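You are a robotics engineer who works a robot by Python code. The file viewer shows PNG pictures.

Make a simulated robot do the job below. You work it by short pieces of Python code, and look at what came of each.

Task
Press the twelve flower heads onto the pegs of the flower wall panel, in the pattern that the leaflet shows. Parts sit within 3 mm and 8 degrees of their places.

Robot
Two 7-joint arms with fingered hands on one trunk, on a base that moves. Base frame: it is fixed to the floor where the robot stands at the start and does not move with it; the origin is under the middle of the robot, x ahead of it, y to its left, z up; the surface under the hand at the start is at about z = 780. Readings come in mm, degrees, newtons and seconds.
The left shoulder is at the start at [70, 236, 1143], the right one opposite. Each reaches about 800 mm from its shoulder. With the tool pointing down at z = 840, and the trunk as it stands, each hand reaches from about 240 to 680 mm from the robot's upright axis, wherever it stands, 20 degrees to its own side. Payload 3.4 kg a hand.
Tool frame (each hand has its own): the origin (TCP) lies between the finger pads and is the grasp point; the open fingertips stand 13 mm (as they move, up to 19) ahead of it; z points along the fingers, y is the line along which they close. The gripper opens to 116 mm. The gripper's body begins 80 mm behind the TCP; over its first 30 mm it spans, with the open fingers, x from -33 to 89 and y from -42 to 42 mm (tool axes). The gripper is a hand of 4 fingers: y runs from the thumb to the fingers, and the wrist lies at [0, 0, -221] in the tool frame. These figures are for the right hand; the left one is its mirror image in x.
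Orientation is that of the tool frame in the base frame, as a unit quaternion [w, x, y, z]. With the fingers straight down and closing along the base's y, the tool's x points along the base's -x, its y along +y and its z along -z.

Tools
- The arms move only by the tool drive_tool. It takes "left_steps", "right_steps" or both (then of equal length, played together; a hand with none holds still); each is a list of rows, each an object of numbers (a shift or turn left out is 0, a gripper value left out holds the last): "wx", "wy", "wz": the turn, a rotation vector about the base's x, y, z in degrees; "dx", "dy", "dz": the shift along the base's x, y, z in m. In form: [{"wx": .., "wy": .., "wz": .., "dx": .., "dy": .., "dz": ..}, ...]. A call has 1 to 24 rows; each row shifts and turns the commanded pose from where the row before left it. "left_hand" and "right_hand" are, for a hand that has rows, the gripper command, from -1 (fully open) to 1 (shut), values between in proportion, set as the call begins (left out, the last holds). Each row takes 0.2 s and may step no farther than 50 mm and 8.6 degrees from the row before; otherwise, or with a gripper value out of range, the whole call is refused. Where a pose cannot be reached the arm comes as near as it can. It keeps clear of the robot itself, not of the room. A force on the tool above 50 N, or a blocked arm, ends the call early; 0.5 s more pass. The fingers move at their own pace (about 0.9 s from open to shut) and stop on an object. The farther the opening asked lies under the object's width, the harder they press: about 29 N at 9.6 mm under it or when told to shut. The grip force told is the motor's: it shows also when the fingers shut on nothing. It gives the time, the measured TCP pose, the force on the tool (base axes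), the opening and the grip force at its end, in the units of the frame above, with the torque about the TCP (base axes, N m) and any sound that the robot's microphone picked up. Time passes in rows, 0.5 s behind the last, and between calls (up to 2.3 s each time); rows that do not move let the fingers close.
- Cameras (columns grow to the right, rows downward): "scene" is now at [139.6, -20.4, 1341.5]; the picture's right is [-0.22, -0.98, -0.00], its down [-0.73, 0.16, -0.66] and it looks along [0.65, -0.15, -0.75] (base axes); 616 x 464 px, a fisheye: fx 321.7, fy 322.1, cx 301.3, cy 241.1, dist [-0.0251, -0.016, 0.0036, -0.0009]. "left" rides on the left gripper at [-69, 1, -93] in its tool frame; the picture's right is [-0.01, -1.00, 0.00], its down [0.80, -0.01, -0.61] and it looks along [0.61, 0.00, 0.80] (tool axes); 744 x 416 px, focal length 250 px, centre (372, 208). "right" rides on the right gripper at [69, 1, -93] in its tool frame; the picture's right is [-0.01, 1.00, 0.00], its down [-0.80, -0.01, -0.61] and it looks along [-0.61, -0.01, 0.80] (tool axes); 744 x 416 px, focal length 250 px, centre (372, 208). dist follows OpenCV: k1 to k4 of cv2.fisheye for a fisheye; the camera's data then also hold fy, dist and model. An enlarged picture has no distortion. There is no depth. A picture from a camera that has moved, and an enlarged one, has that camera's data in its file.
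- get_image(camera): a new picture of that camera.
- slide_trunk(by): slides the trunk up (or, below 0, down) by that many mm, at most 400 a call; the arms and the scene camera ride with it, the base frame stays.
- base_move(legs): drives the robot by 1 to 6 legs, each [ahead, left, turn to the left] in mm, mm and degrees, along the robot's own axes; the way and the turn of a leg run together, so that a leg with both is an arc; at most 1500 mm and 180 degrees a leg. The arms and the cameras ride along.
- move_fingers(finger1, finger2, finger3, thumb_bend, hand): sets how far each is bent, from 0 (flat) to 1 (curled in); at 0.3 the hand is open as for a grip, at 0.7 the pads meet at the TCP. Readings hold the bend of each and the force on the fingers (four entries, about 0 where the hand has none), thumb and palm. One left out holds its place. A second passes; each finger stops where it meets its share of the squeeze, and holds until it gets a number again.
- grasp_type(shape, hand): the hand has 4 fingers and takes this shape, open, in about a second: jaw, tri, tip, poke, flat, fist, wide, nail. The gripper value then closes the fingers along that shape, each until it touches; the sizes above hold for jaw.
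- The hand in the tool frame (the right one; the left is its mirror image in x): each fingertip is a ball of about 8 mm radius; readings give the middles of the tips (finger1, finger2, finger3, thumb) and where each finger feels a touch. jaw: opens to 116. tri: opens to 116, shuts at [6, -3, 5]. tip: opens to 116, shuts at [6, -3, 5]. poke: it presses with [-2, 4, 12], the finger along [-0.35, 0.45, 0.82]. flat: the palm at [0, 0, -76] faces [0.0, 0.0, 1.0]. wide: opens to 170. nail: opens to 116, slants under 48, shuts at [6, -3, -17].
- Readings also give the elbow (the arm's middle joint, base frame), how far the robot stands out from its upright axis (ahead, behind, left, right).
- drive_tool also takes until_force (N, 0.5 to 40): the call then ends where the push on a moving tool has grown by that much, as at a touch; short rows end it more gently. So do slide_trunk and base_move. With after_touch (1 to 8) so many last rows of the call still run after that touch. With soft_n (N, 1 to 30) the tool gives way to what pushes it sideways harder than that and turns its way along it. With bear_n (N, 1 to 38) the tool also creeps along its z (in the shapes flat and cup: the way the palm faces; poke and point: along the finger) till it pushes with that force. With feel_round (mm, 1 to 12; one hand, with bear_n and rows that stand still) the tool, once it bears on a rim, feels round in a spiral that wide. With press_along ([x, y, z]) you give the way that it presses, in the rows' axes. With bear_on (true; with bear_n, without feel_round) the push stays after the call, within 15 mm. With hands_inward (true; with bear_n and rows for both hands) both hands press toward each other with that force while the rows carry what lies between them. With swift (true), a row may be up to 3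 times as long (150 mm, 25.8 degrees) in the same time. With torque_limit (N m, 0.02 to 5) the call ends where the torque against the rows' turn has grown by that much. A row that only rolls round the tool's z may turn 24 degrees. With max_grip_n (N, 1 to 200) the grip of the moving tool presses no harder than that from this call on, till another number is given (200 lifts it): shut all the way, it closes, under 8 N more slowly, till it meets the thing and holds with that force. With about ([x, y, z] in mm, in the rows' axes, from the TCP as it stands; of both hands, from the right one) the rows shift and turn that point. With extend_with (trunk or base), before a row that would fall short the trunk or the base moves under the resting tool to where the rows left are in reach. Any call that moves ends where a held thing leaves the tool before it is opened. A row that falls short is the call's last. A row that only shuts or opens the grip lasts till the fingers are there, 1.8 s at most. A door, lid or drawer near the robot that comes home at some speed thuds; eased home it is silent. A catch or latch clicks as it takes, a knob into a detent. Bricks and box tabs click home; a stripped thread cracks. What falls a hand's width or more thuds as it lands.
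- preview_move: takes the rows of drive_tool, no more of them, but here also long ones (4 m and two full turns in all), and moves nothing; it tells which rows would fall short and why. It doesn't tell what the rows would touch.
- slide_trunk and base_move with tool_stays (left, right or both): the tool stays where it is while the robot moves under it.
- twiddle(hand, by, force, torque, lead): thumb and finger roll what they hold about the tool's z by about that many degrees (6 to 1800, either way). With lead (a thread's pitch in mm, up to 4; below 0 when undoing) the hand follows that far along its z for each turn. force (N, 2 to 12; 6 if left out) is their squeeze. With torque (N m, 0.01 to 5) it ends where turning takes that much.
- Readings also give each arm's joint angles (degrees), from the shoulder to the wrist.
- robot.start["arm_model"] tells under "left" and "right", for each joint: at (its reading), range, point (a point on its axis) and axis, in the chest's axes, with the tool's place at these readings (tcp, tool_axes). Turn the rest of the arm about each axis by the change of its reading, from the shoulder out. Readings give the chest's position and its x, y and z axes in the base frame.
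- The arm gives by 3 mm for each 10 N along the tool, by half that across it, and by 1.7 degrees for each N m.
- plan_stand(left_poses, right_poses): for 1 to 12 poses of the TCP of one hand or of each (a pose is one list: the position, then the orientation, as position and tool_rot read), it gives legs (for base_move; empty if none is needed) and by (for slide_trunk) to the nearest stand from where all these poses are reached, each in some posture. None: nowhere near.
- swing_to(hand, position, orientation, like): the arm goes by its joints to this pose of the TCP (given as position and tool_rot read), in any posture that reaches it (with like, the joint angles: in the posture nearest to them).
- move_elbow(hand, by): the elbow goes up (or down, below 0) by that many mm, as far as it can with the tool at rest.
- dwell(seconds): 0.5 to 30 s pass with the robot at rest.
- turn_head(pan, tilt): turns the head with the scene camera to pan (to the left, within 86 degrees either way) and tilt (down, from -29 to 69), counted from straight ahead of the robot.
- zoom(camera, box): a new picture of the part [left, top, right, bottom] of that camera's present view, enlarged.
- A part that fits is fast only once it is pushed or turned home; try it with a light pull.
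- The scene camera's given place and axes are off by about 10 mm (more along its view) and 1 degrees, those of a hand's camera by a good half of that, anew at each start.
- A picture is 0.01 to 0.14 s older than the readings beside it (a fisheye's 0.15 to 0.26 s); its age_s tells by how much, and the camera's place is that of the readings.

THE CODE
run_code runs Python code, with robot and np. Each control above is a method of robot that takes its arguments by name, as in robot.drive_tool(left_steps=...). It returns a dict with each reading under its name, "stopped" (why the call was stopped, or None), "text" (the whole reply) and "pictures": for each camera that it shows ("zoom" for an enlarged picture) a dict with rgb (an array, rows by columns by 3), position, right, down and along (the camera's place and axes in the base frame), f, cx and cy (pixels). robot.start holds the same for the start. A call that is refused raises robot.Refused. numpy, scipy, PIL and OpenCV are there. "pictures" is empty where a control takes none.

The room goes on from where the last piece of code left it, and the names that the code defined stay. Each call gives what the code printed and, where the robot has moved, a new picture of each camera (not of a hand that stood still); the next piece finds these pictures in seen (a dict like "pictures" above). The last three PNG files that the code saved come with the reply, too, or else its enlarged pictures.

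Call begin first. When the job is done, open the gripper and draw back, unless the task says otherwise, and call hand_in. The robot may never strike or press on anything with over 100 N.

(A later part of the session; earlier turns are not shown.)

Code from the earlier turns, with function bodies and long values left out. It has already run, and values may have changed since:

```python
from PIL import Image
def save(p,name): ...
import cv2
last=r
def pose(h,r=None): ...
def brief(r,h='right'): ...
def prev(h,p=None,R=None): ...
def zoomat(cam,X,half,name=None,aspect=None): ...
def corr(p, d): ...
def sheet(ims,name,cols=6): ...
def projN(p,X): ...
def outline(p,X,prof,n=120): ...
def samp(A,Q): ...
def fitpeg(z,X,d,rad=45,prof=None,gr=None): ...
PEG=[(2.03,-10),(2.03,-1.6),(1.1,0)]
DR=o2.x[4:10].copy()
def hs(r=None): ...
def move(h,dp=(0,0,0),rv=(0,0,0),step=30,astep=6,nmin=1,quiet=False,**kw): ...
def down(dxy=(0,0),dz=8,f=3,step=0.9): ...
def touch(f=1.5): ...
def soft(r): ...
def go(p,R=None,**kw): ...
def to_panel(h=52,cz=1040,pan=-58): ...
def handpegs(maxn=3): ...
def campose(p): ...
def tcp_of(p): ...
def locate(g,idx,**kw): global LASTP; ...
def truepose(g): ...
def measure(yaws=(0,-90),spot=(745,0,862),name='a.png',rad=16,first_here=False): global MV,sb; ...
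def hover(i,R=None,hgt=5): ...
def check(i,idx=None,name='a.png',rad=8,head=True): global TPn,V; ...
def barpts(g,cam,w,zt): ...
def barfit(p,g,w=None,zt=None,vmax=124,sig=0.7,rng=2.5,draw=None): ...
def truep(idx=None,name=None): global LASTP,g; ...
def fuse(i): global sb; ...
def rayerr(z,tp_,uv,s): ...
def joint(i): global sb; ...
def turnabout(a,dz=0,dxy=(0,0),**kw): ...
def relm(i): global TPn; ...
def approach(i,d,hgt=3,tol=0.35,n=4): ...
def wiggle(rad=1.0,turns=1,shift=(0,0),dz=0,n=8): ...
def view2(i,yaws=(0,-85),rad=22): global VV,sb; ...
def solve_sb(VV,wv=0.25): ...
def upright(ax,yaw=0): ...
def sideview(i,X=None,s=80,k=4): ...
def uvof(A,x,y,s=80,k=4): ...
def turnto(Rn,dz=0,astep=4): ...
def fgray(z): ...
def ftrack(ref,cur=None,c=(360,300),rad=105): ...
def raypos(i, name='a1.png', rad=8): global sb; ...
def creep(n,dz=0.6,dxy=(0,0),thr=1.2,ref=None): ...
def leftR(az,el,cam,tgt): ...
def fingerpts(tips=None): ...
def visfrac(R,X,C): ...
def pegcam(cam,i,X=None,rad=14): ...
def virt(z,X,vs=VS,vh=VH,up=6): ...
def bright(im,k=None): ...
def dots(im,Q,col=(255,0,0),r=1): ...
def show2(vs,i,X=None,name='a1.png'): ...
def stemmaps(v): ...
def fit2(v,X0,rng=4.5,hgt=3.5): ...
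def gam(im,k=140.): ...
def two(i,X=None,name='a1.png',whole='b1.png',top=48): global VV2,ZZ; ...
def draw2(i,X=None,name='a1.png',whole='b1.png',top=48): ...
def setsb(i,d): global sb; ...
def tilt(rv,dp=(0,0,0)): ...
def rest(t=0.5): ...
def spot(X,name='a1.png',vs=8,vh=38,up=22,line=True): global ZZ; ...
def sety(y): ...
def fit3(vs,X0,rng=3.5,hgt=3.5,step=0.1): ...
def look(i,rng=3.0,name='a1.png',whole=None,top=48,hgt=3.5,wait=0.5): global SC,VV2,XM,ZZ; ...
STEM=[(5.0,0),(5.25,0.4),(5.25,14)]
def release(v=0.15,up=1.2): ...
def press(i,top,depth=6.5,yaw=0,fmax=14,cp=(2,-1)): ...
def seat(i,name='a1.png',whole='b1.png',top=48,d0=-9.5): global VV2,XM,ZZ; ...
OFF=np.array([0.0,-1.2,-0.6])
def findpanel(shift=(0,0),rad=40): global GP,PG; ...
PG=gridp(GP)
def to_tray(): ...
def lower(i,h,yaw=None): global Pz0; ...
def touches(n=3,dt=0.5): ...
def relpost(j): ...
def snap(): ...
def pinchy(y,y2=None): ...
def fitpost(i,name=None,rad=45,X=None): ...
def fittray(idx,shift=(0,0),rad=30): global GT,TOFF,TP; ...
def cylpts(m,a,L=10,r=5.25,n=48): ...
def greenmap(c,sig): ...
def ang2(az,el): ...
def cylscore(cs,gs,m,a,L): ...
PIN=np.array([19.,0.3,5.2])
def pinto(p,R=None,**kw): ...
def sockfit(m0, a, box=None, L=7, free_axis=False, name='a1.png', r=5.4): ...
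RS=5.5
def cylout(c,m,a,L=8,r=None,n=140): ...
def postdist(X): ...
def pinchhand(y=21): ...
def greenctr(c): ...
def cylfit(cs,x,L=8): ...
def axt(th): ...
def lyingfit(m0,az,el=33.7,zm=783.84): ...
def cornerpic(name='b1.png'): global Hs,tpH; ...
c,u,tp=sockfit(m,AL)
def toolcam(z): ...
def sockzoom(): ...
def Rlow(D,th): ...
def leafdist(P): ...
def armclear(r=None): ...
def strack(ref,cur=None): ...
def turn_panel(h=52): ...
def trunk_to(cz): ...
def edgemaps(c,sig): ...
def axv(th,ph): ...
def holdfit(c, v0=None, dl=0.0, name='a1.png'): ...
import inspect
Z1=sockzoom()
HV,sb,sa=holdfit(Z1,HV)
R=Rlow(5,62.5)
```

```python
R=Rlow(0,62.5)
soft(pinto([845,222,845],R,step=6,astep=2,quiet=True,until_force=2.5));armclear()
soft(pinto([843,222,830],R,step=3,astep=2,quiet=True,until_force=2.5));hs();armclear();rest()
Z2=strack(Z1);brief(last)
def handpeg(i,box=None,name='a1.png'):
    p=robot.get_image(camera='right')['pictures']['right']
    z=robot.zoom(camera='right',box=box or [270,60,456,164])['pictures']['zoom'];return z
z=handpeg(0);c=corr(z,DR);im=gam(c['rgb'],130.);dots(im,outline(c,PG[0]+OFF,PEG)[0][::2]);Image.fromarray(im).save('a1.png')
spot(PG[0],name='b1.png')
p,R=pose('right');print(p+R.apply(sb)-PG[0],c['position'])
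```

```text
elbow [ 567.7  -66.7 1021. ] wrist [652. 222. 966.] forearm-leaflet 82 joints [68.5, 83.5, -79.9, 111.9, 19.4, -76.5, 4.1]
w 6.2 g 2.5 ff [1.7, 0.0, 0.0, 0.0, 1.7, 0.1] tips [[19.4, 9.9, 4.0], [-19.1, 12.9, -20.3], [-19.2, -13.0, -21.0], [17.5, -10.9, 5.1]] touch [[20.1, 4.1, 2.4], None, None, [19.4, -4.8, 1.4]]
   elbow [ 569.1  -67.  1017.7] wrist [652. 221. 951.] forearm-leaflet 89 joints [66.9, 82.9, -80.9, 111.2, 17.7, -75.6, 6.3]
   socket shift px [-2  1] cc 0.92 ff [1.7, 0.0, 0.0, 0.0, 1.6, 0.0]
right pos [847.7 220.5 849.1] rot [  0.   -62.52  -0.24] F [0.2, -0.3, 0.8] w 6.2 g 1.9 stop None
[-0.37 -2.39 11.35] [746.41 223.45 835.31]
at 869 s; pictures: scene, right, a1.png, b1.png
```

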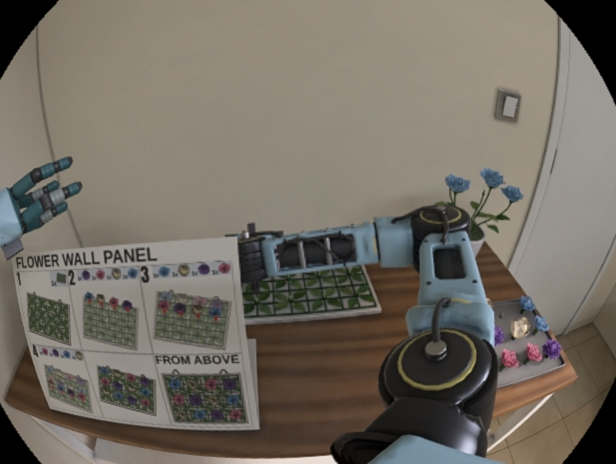

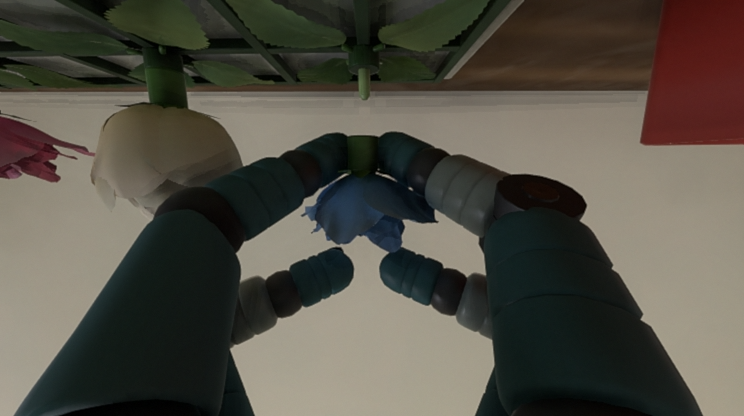

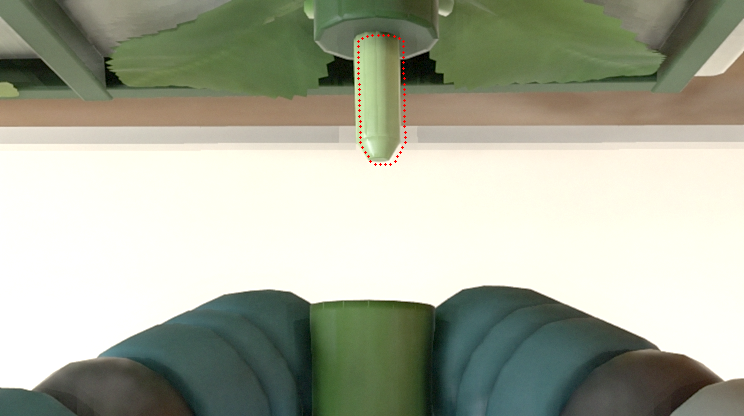

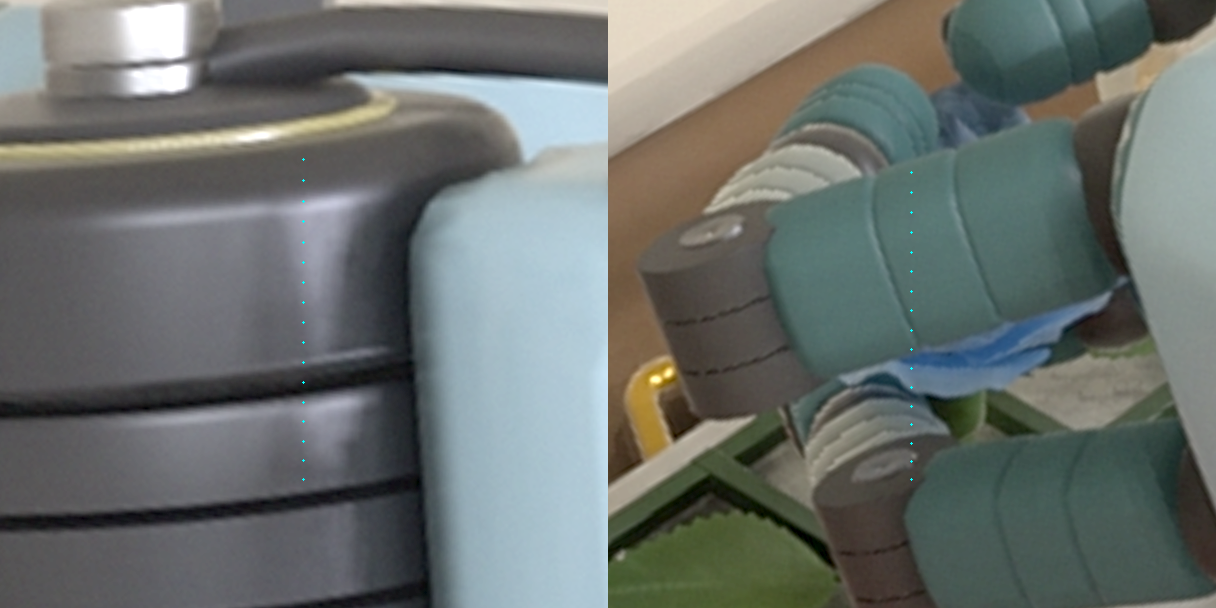

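```python
print('RS',RS);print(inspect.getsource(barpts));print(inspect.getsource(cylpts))
T=[]
for k in range(6):
    r=rest();T.append([r['right_touch'][0],r['right_touch'][3]])
print(np.mean(T,0))
zs=robot.zoom(camera='right',box=[304,112,428,181.3])['pictures']['zoom']
zp=robot.zoom(camera='right',box=[104,40,228,109.3])['pictures']['zoom']
zg=robot.zoom(camera='right',box=[304,40,428,109.3])['pictures']['zoom']
sheet([gam(zp['rgb'],90.),gam(zg['rgb'],130.),gam(zs['rgb'],90.)],'a1.png',2)
ZL=pegcam('left',0);v=virt(ZL,PG[0]+[0,0,8],vs=30,vh=14,up=1);im=gam(v['rgb'],130.)
p,R=pose('right');X=p+R.apply(sb);dots(im,outline(v,X,STEM,n=80)[0]);dots(im,outline(v,PG[0],PEG,n=80)[0],(0,255,255));Image.fromarray(im).save('b1.png')
tp=truep(name='c1.png');print(tp[0]+tp[1].apply(sb)-PG[0])
```

```text
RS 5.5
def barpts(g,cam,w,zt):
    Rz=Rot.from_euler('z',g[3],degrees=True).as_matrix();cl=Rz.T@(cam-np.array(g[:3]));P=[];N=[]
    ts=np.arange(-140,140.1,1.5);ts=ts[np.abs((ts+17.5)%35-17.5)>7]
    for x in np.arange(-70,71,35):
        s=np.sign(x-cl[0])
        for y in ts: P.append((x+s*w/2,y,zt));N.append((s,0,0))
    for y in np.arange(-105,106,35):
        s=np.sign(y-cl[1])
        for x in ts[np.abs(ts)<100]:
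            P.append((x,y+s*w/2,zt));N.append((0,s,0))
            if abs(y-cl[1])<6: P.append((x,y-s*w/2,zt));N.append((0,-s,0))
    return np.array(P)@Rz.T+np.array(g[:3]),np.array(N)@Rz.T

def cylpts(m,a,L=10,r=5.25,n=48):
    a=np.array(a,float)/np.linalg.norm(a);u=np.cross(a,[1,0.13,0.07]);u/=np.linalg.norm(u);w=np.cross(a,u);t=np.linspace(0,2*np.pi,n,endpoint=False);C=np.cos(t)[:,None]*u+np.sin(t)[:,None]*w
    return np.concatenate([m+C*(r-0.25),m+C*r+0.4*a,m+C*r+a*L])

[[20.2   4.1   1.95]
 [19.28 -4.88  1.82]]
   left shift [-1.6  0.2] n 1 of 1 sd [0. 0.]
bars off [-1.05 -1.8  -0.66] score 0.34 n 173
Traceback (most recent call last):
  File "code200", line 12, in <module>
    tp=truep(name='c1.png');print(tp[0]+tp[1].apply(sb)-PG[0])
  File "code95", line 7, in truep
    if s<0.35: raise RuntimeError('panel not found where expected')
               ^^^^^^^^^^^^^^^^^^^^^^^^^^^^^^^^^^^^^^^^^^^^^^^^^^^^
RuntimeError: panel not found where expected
at 872 s; pictures: scene, a1.png, b1.png, c1.png
```

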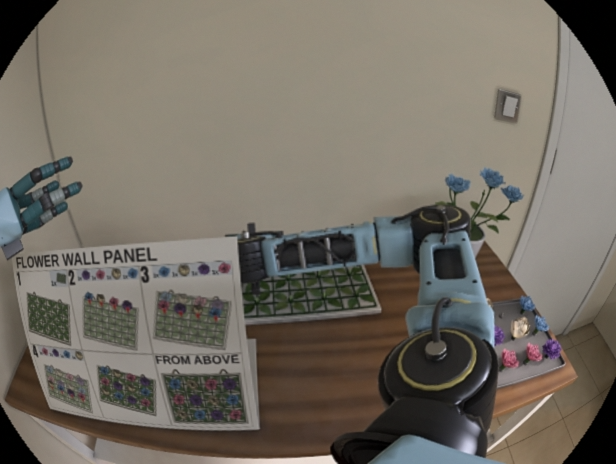

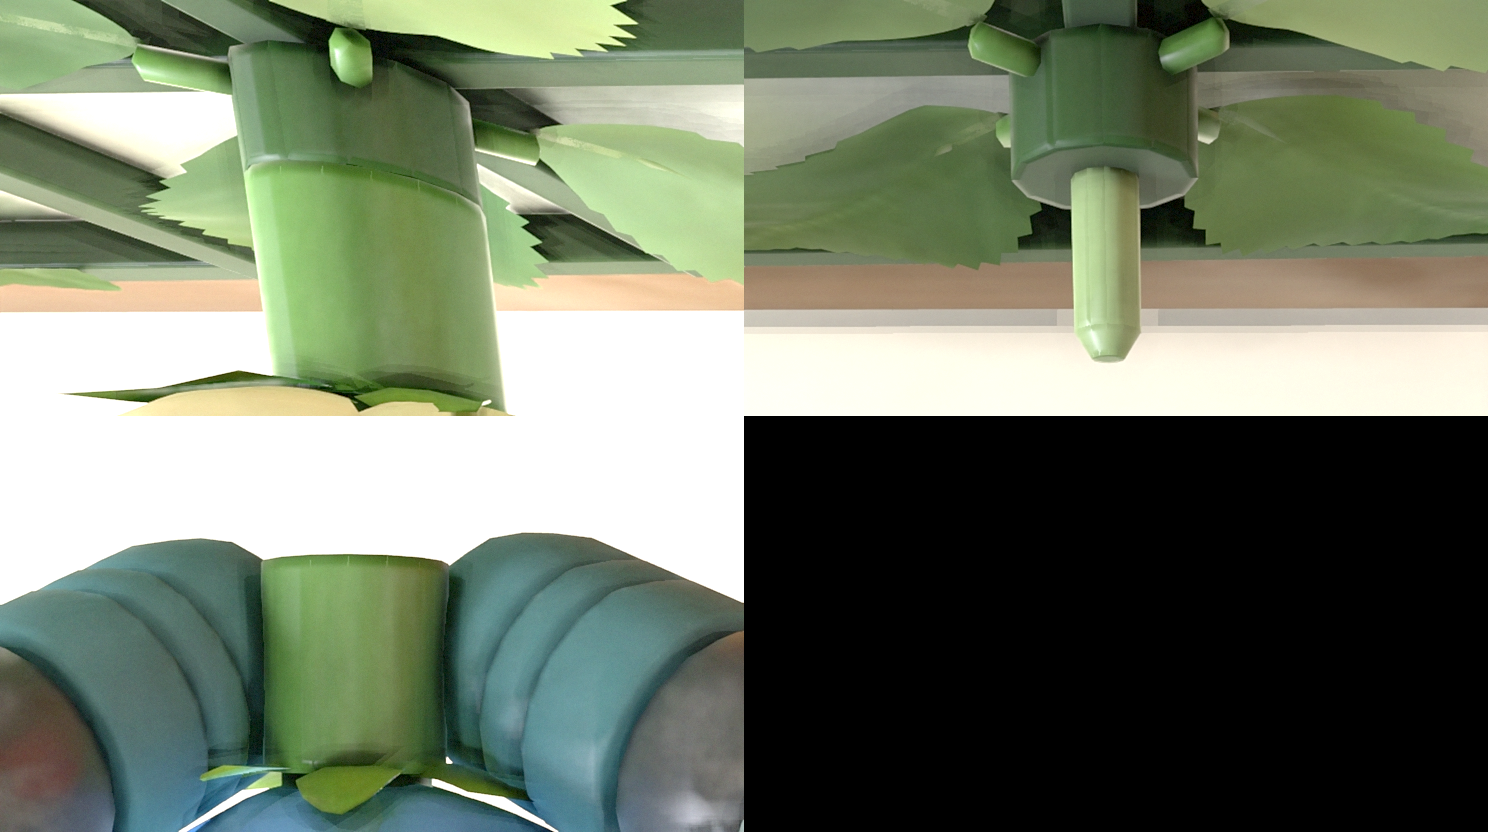

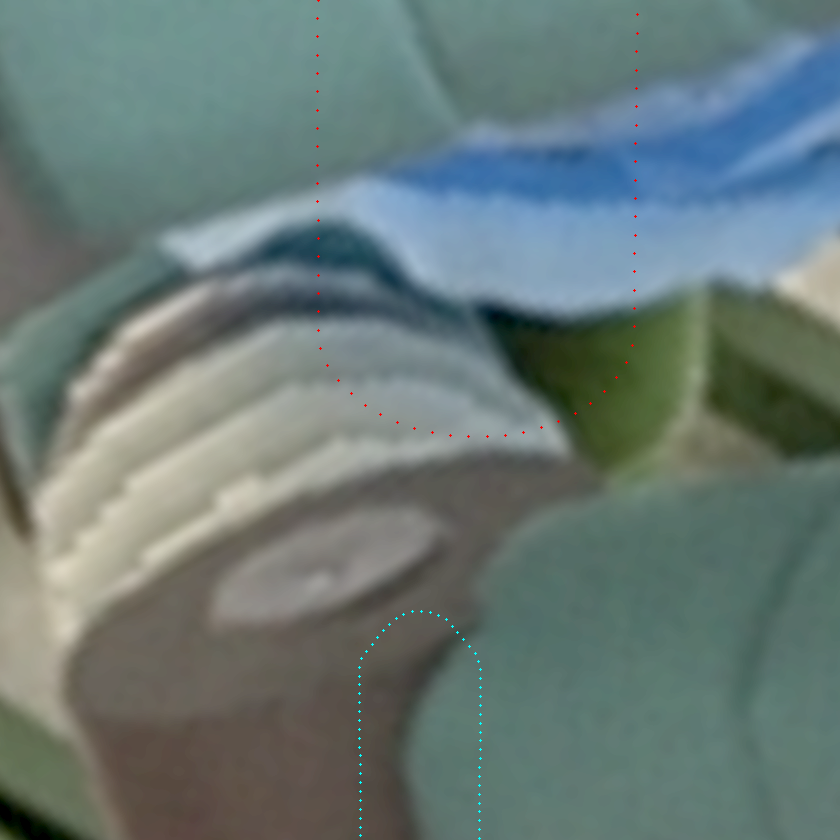

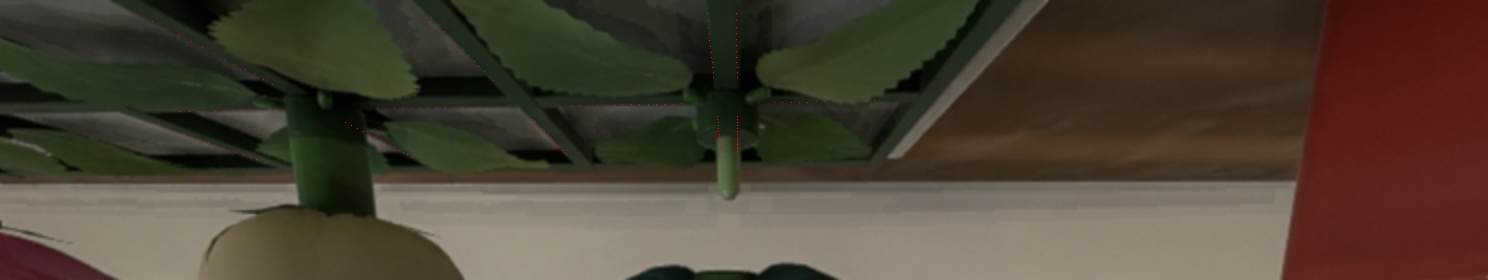

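```python
def sideedges(c,m,a,hs_,r,span=9):
    # silhouette edges of a cylinder: returns unit rays of left and right edges at heights hs_
    G=edgemaps(c,1.0);C=np.array(c['position']);a=np.array(a,float)/np.linalg.norm(a);out=[]
    for h in hs_:
        X=m+h*a;d=X-C;d-=a*(d@a);D=np.linalg.norm(d);d/=D;n=np.cross(a,d);row=[]
        for s in(-1,1):
            E=X+s*n*r*np.sqrt(1-(r/D)**2)-d*r*r/D;u=projN(c,E);t=projN(c,E+a)-u;t/=np.linalg.norm(t);nn=np.array([t[1],-t[0]])
            o=np.arange(-span,span+.01,0.1);q=u+o[:,None,None]*nn+np.arange(-4,5)[None,:,None]*t-.5
            g=np.linalg.norm((samp(G[0],q)*nn[0]+samp(G[1],q)*nn[1]).mean(1),axis=-1);k=g.argmax();e=u+o[k]*nn
            ray=c['along']+(e[0]-c['cx'])/c['f']*c['right']+(e[1]-c['cy'])/c['f']*c['down'];ray-=a*(ray@a);ray/=np.linalg.norm(ray);row.append(np.arctan2(ray@n,ray@d))
        out.append(row)
    out=np.array(out);half=(out[:,1]-out[:,0])/2;return D,np.sin(half),out.mean(1),d,n
up=np.array([0,0,1.])
cp_=corr(zp,DR);cg=corr(zg,DR);cs=corr(zs,DR)
D1,s1,m1,d1,n1=sideedges(cp_,PG[1]+OFF-[0,0,10.3],up,np.arange(1.5,11,1.0),5.5,span=16);print('peony',D1,D1*s1,D1*m1)
D0,s0,m0,d0,n0=sideedges(cg,PG[0]+OFF-[0,0,10.3],up,np.arange(2,8.1,1.0),2.0,span=14);print('peg',D0,D0*s0,D0*m0)
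p,R=pose('right');X=p+R.apply(sb)
Ds,ss,ms,ds,ns=sideedges(cs,X,R.apply(sa),np.arange(1,10.1,1.0),5.6,span=7);print('held',Ds,Ds*ss,Ds*ms)
# distance from the angle between pegs 0 and 1
a0=d0+n0*np.median(m0);a1=d1+n1*np.median(m1);A=np.array([a0[:2],-a1[:2]]).T;t=np.linalg.solve(A,(PG[0]-PG[1])[:2]);print('dist',t,'cam true',PG[0][:2]-t[0]*a0[:2],cg['position'])
print('peony radius',t[1]*np.median(s1),'held dist',t[1]*np.median(s1)/np.median(ss))
```

```text
peony 119.82959035573134 [4.97 4.97 4.97 4.95 5.45 5.45 4.97 4.98 4.99 4.99] [-0.21 -0.23 -0.24 -0.27 -0.77 -0.77 -0.3  -0.31 -0.31 -0.32]
peg 96.73629737055597 [2.1  2.07 2.04 2.05 1.99 1.96 1.97] [-0.37 -0.37 -0.36 -0.38 -0.47 -0.46 -0.43]
held 96.90304962405457 [5.64 5.87 5.82 5.74 5.97 5.52 5.94 5.53 5.96 5.7 ] [-0.28 -0.08 -0.09 -0.13  0.07 -0.34  0.1  -0.37  0.08 -0.26]
dist [ 96.75 120.07] cam true [746.41 225.04] [746.41 223.45 835.31]
peony radius 4.986438443517107 held dist 83.57926723341672
at 872 s; pictures: none, as the robot has not moved
```

```python
def strip(c,m,a,h0,h1,half=8,vs=80):
    C=np.array(c['position']);a=np.array(a,float)/np.linalg.norm(a);d=m-C;d-=a*(d@a);d/=np.linalg.norm(d);n=np.cross(a,d)
    xs=np.arange(-half,half,1/vs);hh=np.arange(h1,h0,-1/vs*2.5);P=m+hh[:,None,None]*a-xs[None,:,None]*n
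    q=(projN(c,P)-.5).astype(np.float32);im=cv2.remap(np.asarray(c['rgb']).astype(np.uint8),q[...,0],q[...,1],cv2.INTER_CUBIC);im=gam(im,130.)
    for k in np.arange(-half,half,0.5):
        x=int(round((k+half)*vs));cv2.line(im,(x,0),(x,16 if k%1==0 else 8),(255,0,0),1)
    return im
A=strip(cp_,PG[1]+OFF-[0,0,10.3],up,-2,12);B=strip(cs,X,R.apply(sa),-2,12);Cc=strip(cg,PG[0]+OFF-[0,0,10.3],up,-4,10)
Image.fromarray(np.vstack([A,B,Cc])).save('a1.png')
```

```text
at 872 s; pictures: a1.png
```

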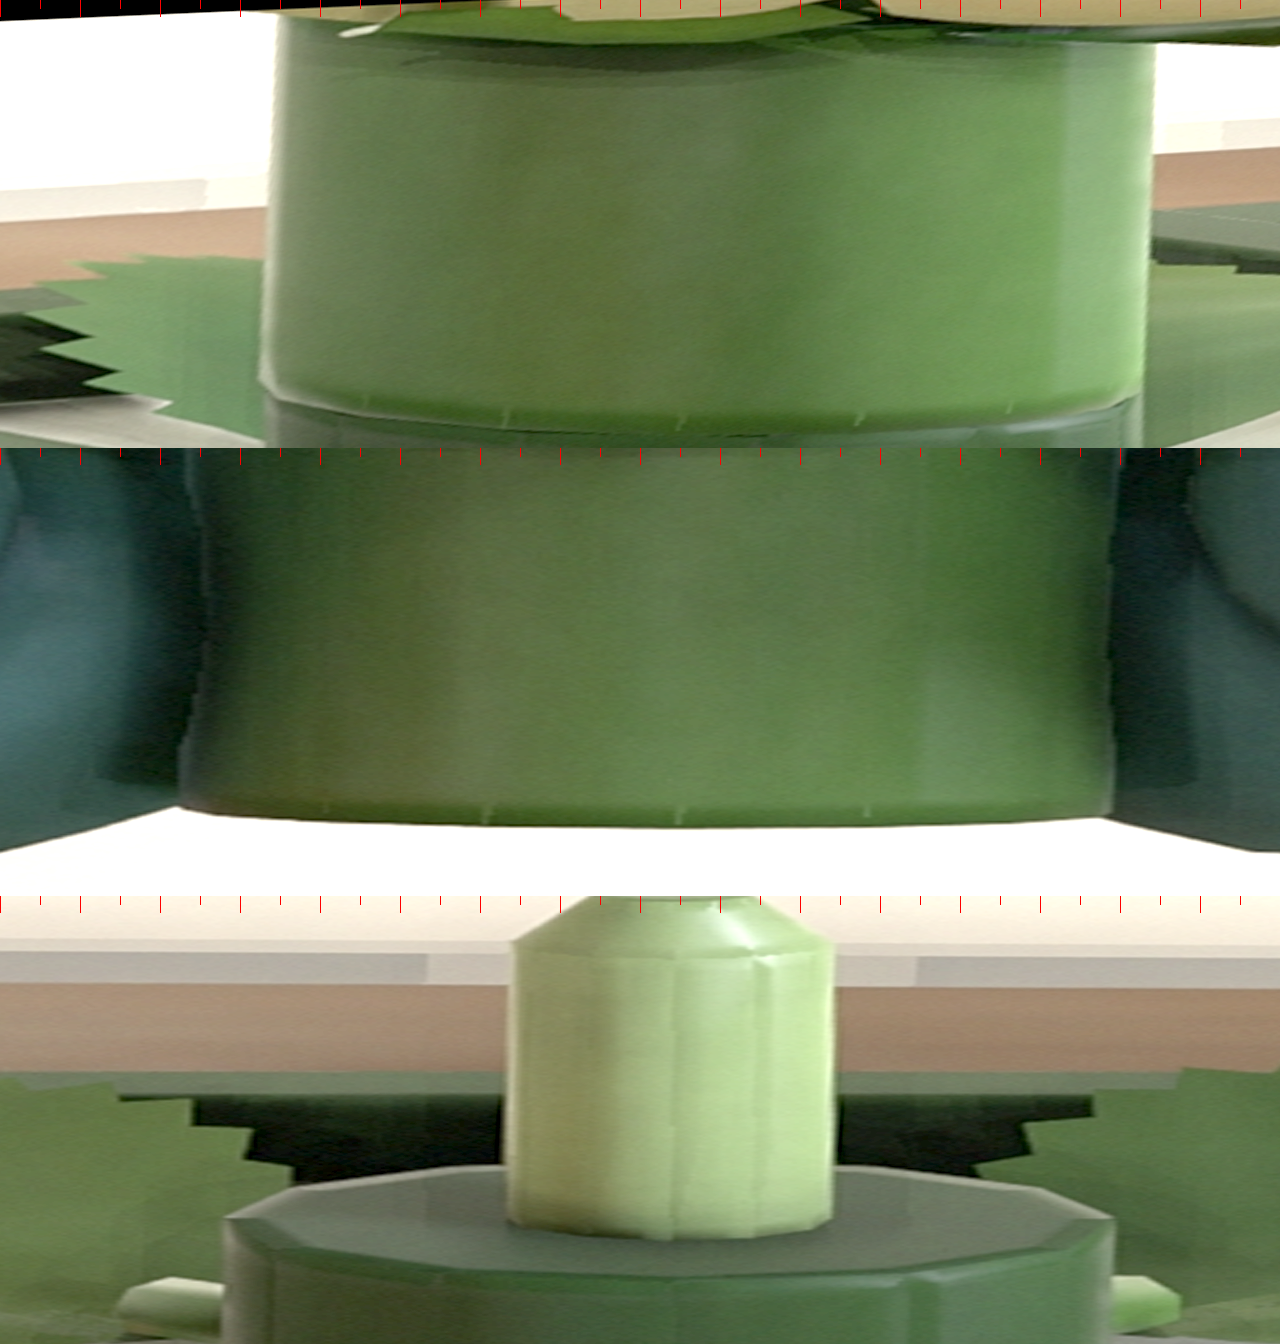

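```python
ct=toolcam(zs);ray=sb-ct['position'];sb=ct['position']+ray*(91.2/96.9)+[0,0.07,0];print('sb',sb)
def sockrel(i,j=None,r=5.5,name='a1.png',dd=0.0):
    # peg i seen from the hand camera, distance from its angle to the seated neighbour j
    global cg,cs,cp_
    rest();p,R=pose('right');X=p+R.apply(sb)
    cg=corr(zoomat('right',PG[i]+OFF+[0,0,-1],62),DR);C=cg['position']
    u,s,Q=fitpeg(cg,PG[i]+OFF,np.zeros(6),rad=30)
    ry=cg['along']+(u[0]-cg['cx'])/cg['f']*cg['right']+(u[1]-cg['cy'])/cg['f']*cg['down'];ry/=np.linalg.norm(ry[:2])
    t0=np.linalg.norm((PG[i]+OFF-C)[:2]);t=t0
    if j is not None:
        Pj=C+t0*ry+PG[j]-PG[i];cp_=corr(zoomat('right',Pj-[0,0,6],62),DR)
        D1,s1,m1,d1,n1=sideedges(cp_,Pj-[0,0,10.3],up,np.arange(1.5,11,1.0),5.5,span=14);a1=d1+n1*np.median(m1)
        t=np.linalg.solve(np.array([ry[:2],-a1[:2]]).T,(PG[i]-PG[j])[:2])[0];print('   nb',(D1*m1).round(2),(D1*s1).round(1))
    T=C+(t+dd)*ry;print('peg score %.2f dist FK %.2f two-peg %.2f'%(s,t0,t),'mouth rel tip',(X-T).round(2))
    im=gam(cg['rgb'],130.);dots(im,Q[::2]);dots(im,cylout(cg,X,R.apply(sa),8)[0][::2],(0,0,255));Image.fromarray(im).save(name);return X-T
d=sockrel(0,1,dd=-0.6)
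soft(move('right',(-d[0],-d[1],-4),step=3,quiet=True,until_force=2.5));soft(move('right',(0,0,3.5-d[2]+4),step=2,quiet=True,until_force=2.5))
d=sockrel(0,1,name='b1.png',dd=-0.6);hs();brief(last);Z2=strack(Z1)
```

```text
sb [26.23 -0.15  1.69]
   nb [-0.46 -0.48 -0.5  -0.62 -0.64 -0.62 -0.59 -0.61 -0.62 -0.64] [5.5 5.5 5.6 5.5 5.5 5.5 5.5 5.5 5.5 5.5]
peg score 0.29 dist FK 96.74 two-peg 95.69 mouth rel tip [-4.38 -0.57 12.58]
   nb [ 0.14  0.1   0.24  0.12  0.22 -0.    0.13 -0.13 -0.05 -0.18] [5.7 5.6 5.8 5.7 5.8 5.6 5.7 5.5 5.6 5.5]
peg score 0.21 dist FK 93.29 two-peg 93.48 mouth rel tip [-0.93  1.49  5.38]
w 6.2 g 1.7 ff [1.7, 0.0, 0.0, 0.1, 1.7, 0.0] tips [[19.4, 9.9, 4.0], [-19.1, 12.9, -20.3], [-19.2, -13.0, -21.0], [17.5, -10.9, 5.1]] touch [[19.3, 4.1, 2.1], None, None, [19.4, -4.4, 1.5]]
right pos [852.4 223.1 840.4] rot [  0.   -62.52  -0.24] F [1.0, 0.2, -0.2] w 6.2 g 1.7 stop None
   socket shift px [-2  1] cc 0.91 ff [1.7, 0.0, 0.0, 0.1, 1.7, 0.0]
at 875 s; pictures: scene, right, a1.png, b1.png
```

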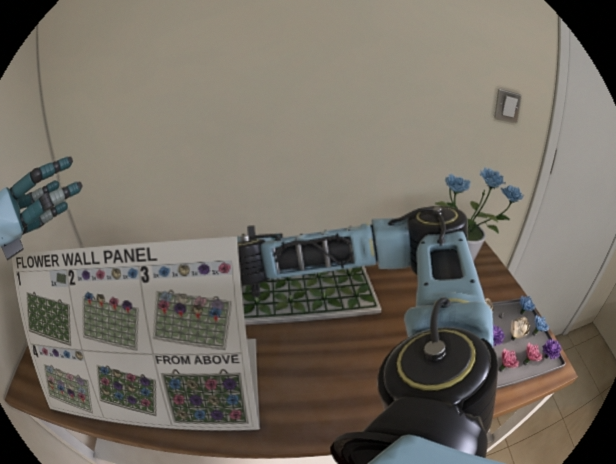

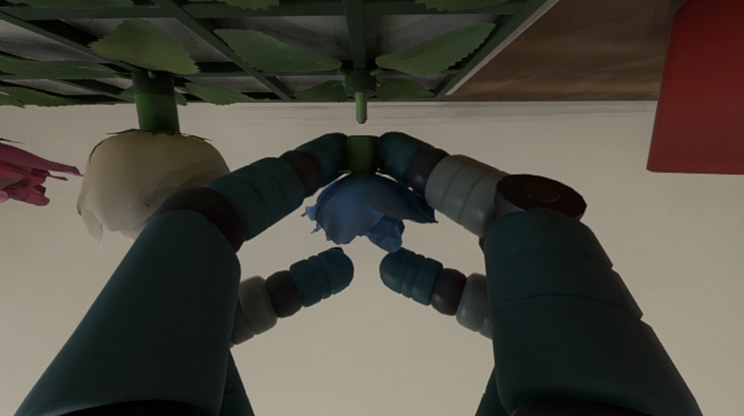

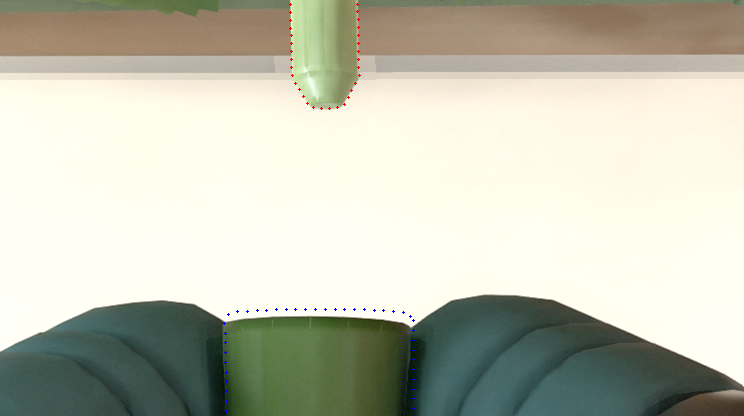

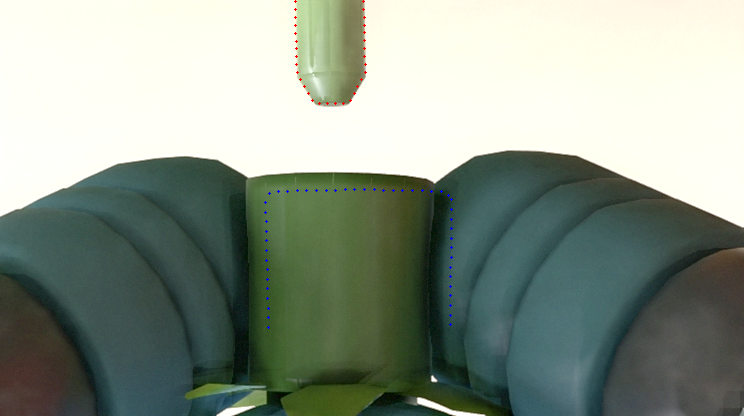

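```python
def strips(i,j,name='a1.png'):
    rest();p0=robot.get_image(camera='right')['pictures']['right'];t,R=tcp_of(p0);X=t+R.apply(sb)
    cg=corr(zoomat('right',PG[i]+OFF+[0,0,-5],62),DR);cp_=corr(zoomat('right',PG[j]+OFF-[0,0,6],62),DR);cs=corr(zoomat('right',X+[0,0,3],62),DR)
    A=strip(cp_,PG[j]+OFF-[0,0,10.3],up,-2,12);B=strip(cs,X,R.apply(sa),-6,8);Cc=strip(cg,PG[i]+OFF-[0,0,10.3],up,-2,12)
    Image.fromarray(np.vstack([A,B,Cc])).save(name);C=cg['position'];print('X-peg',X-PG[i]-OFF,'dist',[np.linalg.norm((q-C)[:2]).round(2) for q in(PG[j]+OFF,X,PG[i]+OFF)],'cam',C)
strips(0,1)
```

```text
X-peg [-2.45  0.72  3.06] dist [np.float64(118.16), np.float64(90.81), np.float64(93.29)] cam [749.92 225.24 825.4 ]
at 876 s; pictures: scene, a1.png
```

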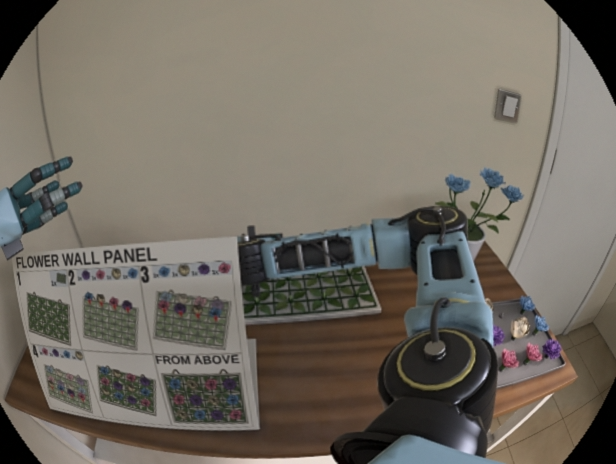

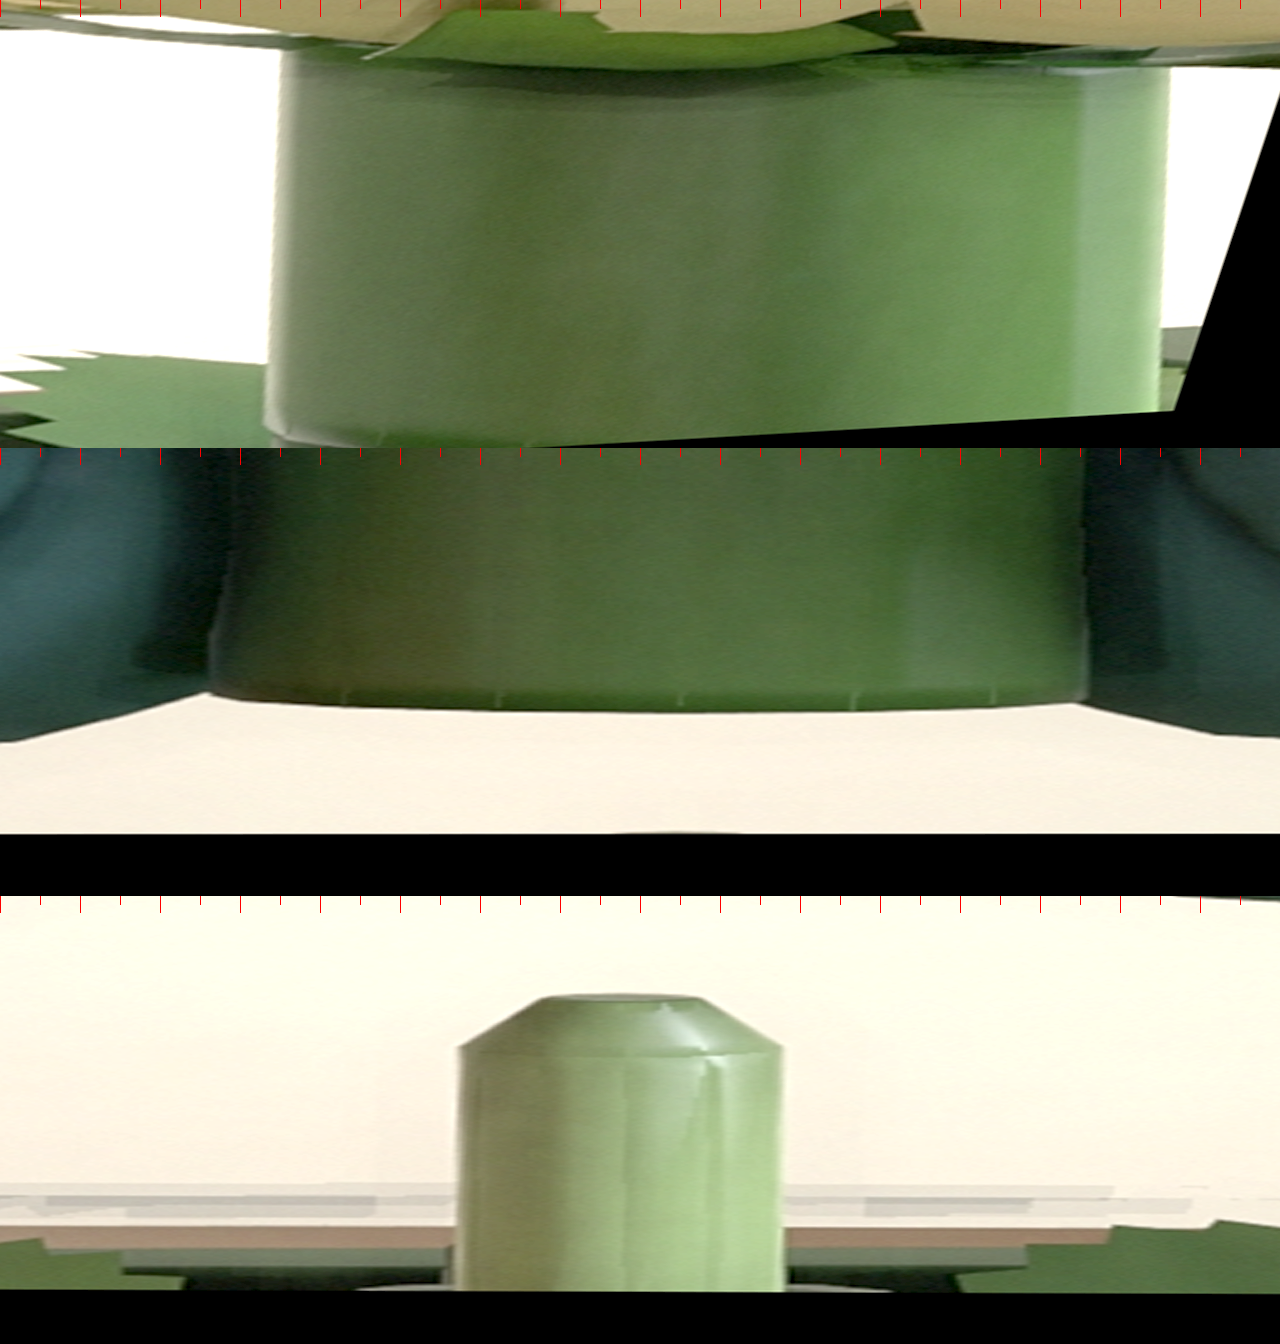

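```python
r=down((0.3,-0.4),3.5,f=2.5);rest();Z2=strack(Z1);save(Z2,'b1.png');strips(0,1)
```

```text
right pos [852.6 222.6 838. ] rot [  0.   -62.52  -0.24] F [0.1, -0.2, 2.1] w 6.2 g 1.7 stop None
[]
w 6.2 g 1.7 ff [1.7, 0.0, 0.0, 0.0, 1.7, 0.1] tips [[19.4, 9.9, 4.0], [-19.1, 12.9, -20.3], [-19.2, -13.0, -21.0], [17.5, -10.9, 5.1]] touch [[20.1, 3.7, 2.3], None, None, [19.4, -4.5, 1.9]]
   socket shift px [-2  1] cc 0.91 ff [1.7, 0.1, 0.0, 0.0, 1.7, 0.1]
X-peg [-1.25  0.32  1.02] dist [np.float64(116.98), np.float64(90.81), np.float64(92.08)] cam [751.12 224.85 823.3 ]
at 878 s; pictures: scene, right, b1.png, a1.png
```

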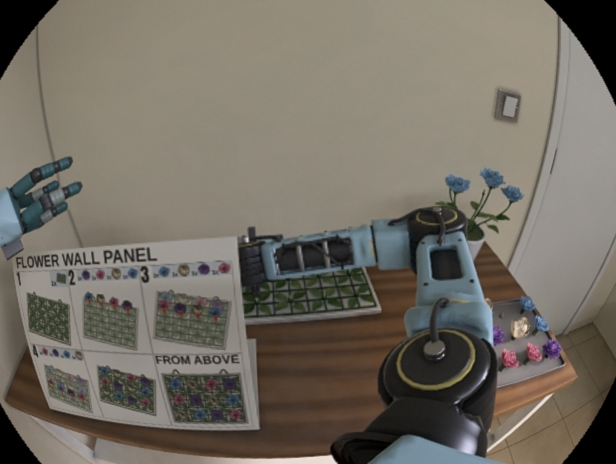

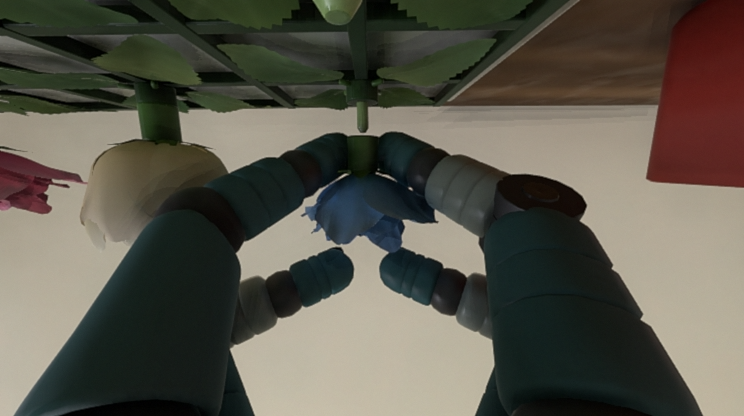

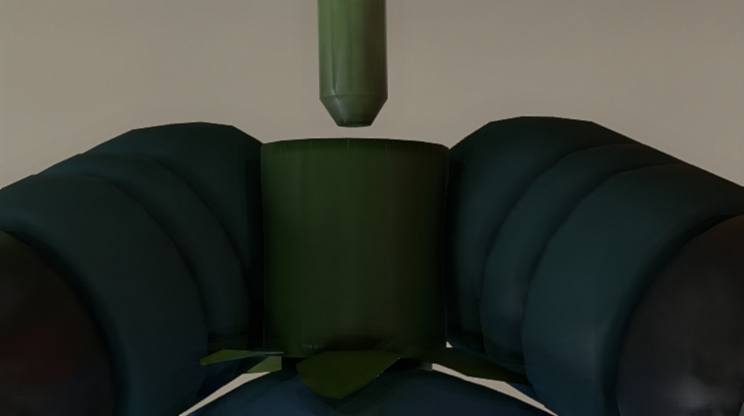

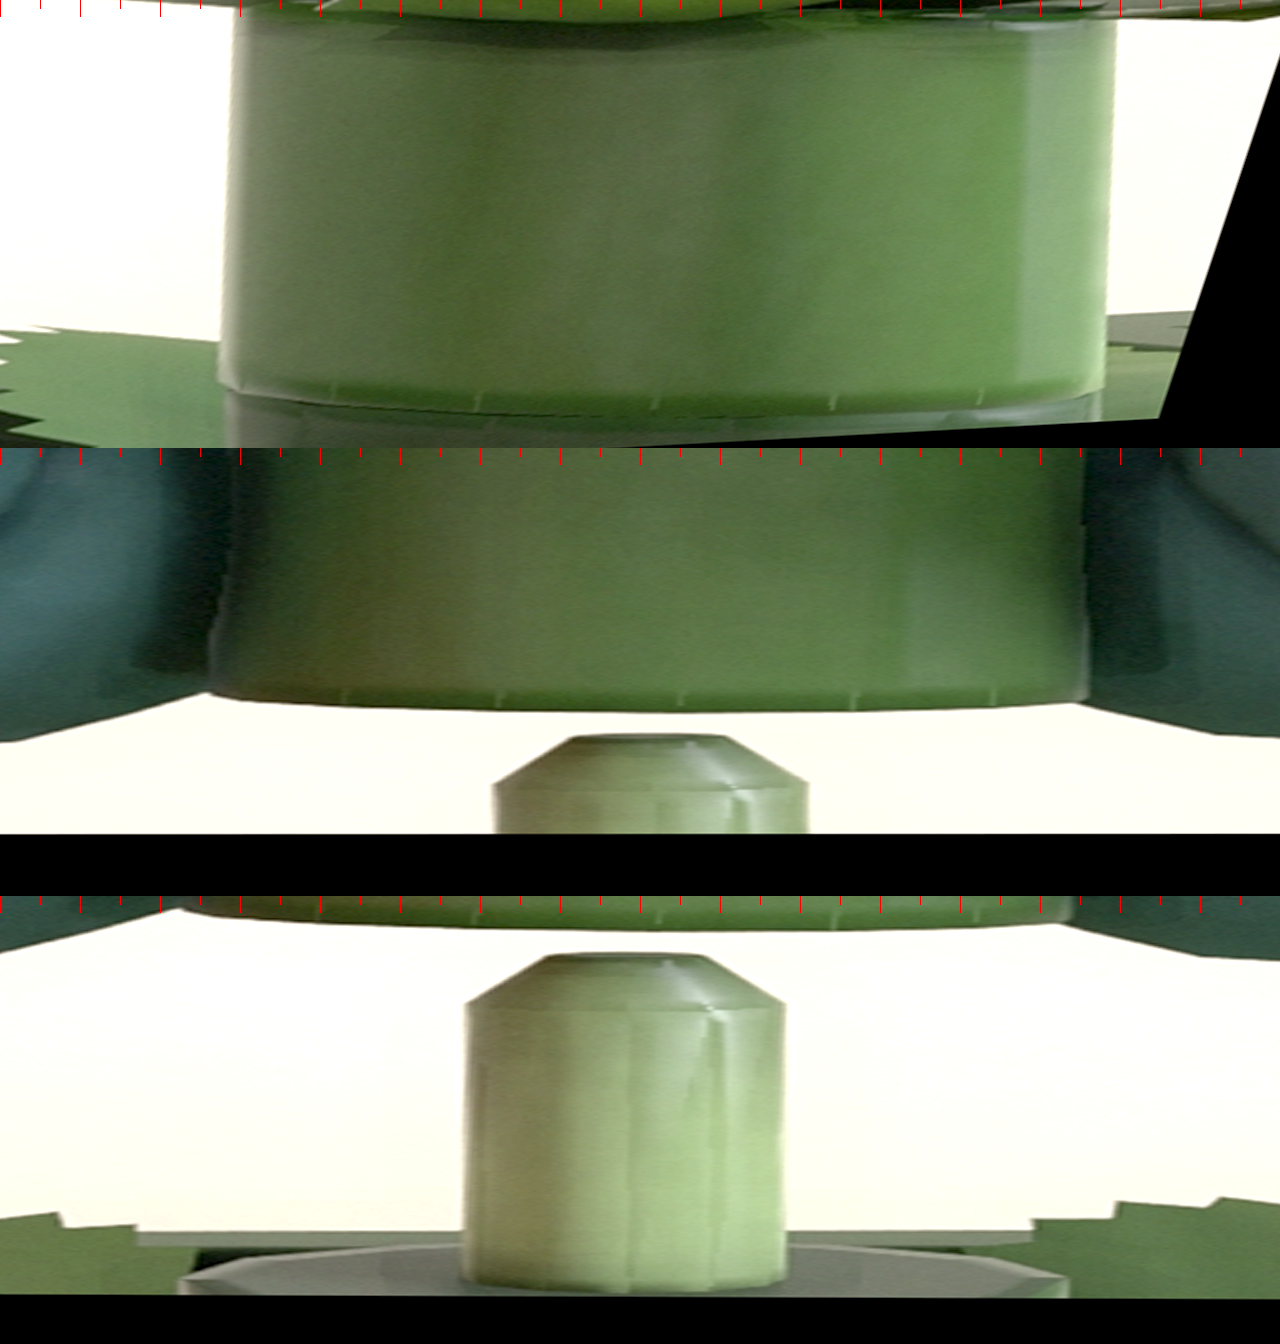

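```python
r=rest(1.5);print(r['right_mean force'],r['right_ft_torque'],r['right_force'])
```

```text
[0.23, 0.01, 0.22] [0.03, 0.04, 0.02] [-1.2, 0.2, -0.2]
at 880 s; pictures: scene
```

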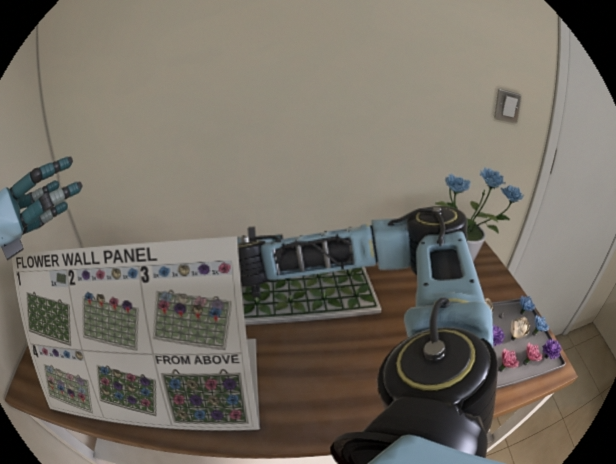

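```python
r=down((0,0),3.0,f=3,step=0.75);r=rest(1.0);print(r['right_mean force'],r['right_ft_torque']);Z2=strack(Z1)
def wide(name='b1.png'):
    z=robot.zoom(camera='right',box=[270,80,456,184])['pictures']['zoom'];Image.fromarray(gam(z['rgb'],130.)).save(name)
wide()
```

```text
right pos [852.6 222.5 837.9] rot [  0.   -62.52  -0.12] F [0.0, -0.1, -0.8] w 6.2 g 1.4 stop stopped in row 4 (right hand): the force on the tool changed by as much as was asked; the commanded pose now lies on the row's line, as far along as the tool got
["stopped in row 4 (right hand): the force on the tool changed by as much as was asked; the commanded pose now lies on the row's line, as far along as the tool got"]
w 6.2 g 1.4 ff [1.7, 0.0, 0.0, 0.1, 1.8, 0.0] tips [[19.4, 9.9, 4.0], [-19.1, 12.9, -20.3], [-19.2, -13.0, -21.0], [17.5, -10.9, 5.1]] touch [[20.1, 4.2, 1.9], None, None, [18.7, -4.9, 2.2]]
[-0.34, -0.05, -0.32] [0.0, -0.02, 0.0]
   socket shift px [-2  1] cc 0.90 ff [1.7, 0.0, 0.0, 0.1, 1.7, 0.0]
at 882 s; pictures: scene, b1.png
```

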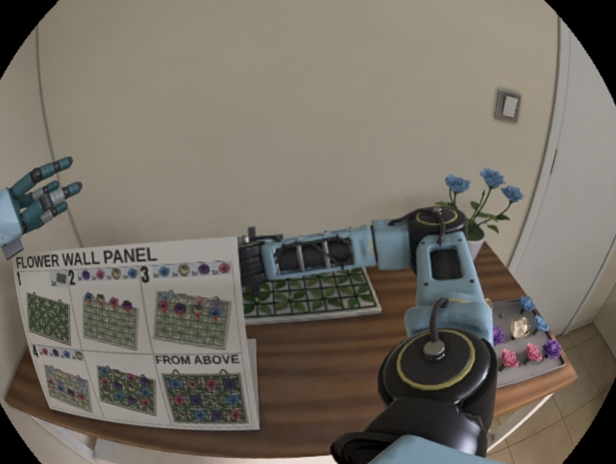

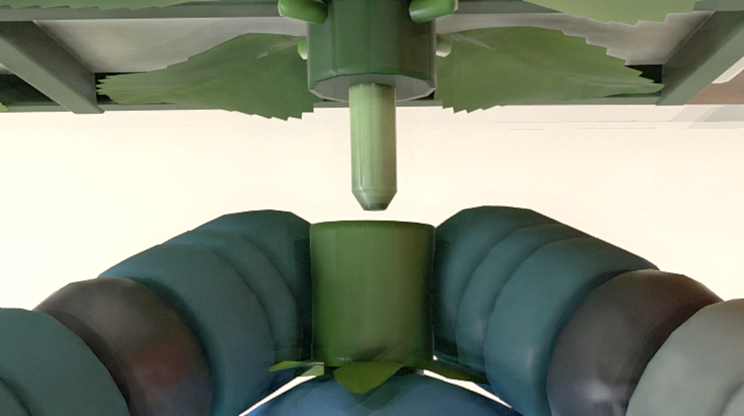

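```python
r=rest(2);F0=np.array(r['right_mean force']);T0=np.mean([rest()['right_ft_torque'] for k in range(3)],0)
soft(move('right',(0,0,-1.6),step=0.8,quiet=True))
r=rest(2);F1=np.array(r['right_mean force']);T1=np.mean([rest()['right_ft_torque'] for k in range(3)],0);brief(r);wide()
print(F0,T0,F1,T1);soft(move('right',(0,0,2.6),step=1.3,quiet=True))
p,R=pose('right');X=p+R.apply([69,1,-93]);print(X)
rest();z=zoomat('scene',X,51);Image.fromarray(gam(z['rgb'],170.)).save('a1.png');z=zoomat('left',X,62);Image.fromarray(gam(z['rgb'],170.)).save('c1.png')
```

```text
right pos [852.7 222.3 834.7] rot [  0.  -62.1   0. ] F [1.0, -0.4, 1.4] w 6.2 g 1.8 stop None
[-0.04 -0.05 -0.11] [-0.01 -0.   -0.02] [1.04 0.2  1.32] [ 0.02  0.17 -0.04]
[737.42 222.99 821.1 ]
at 891 s; pictures: scene, b1.png, a1.png, c1.png
```

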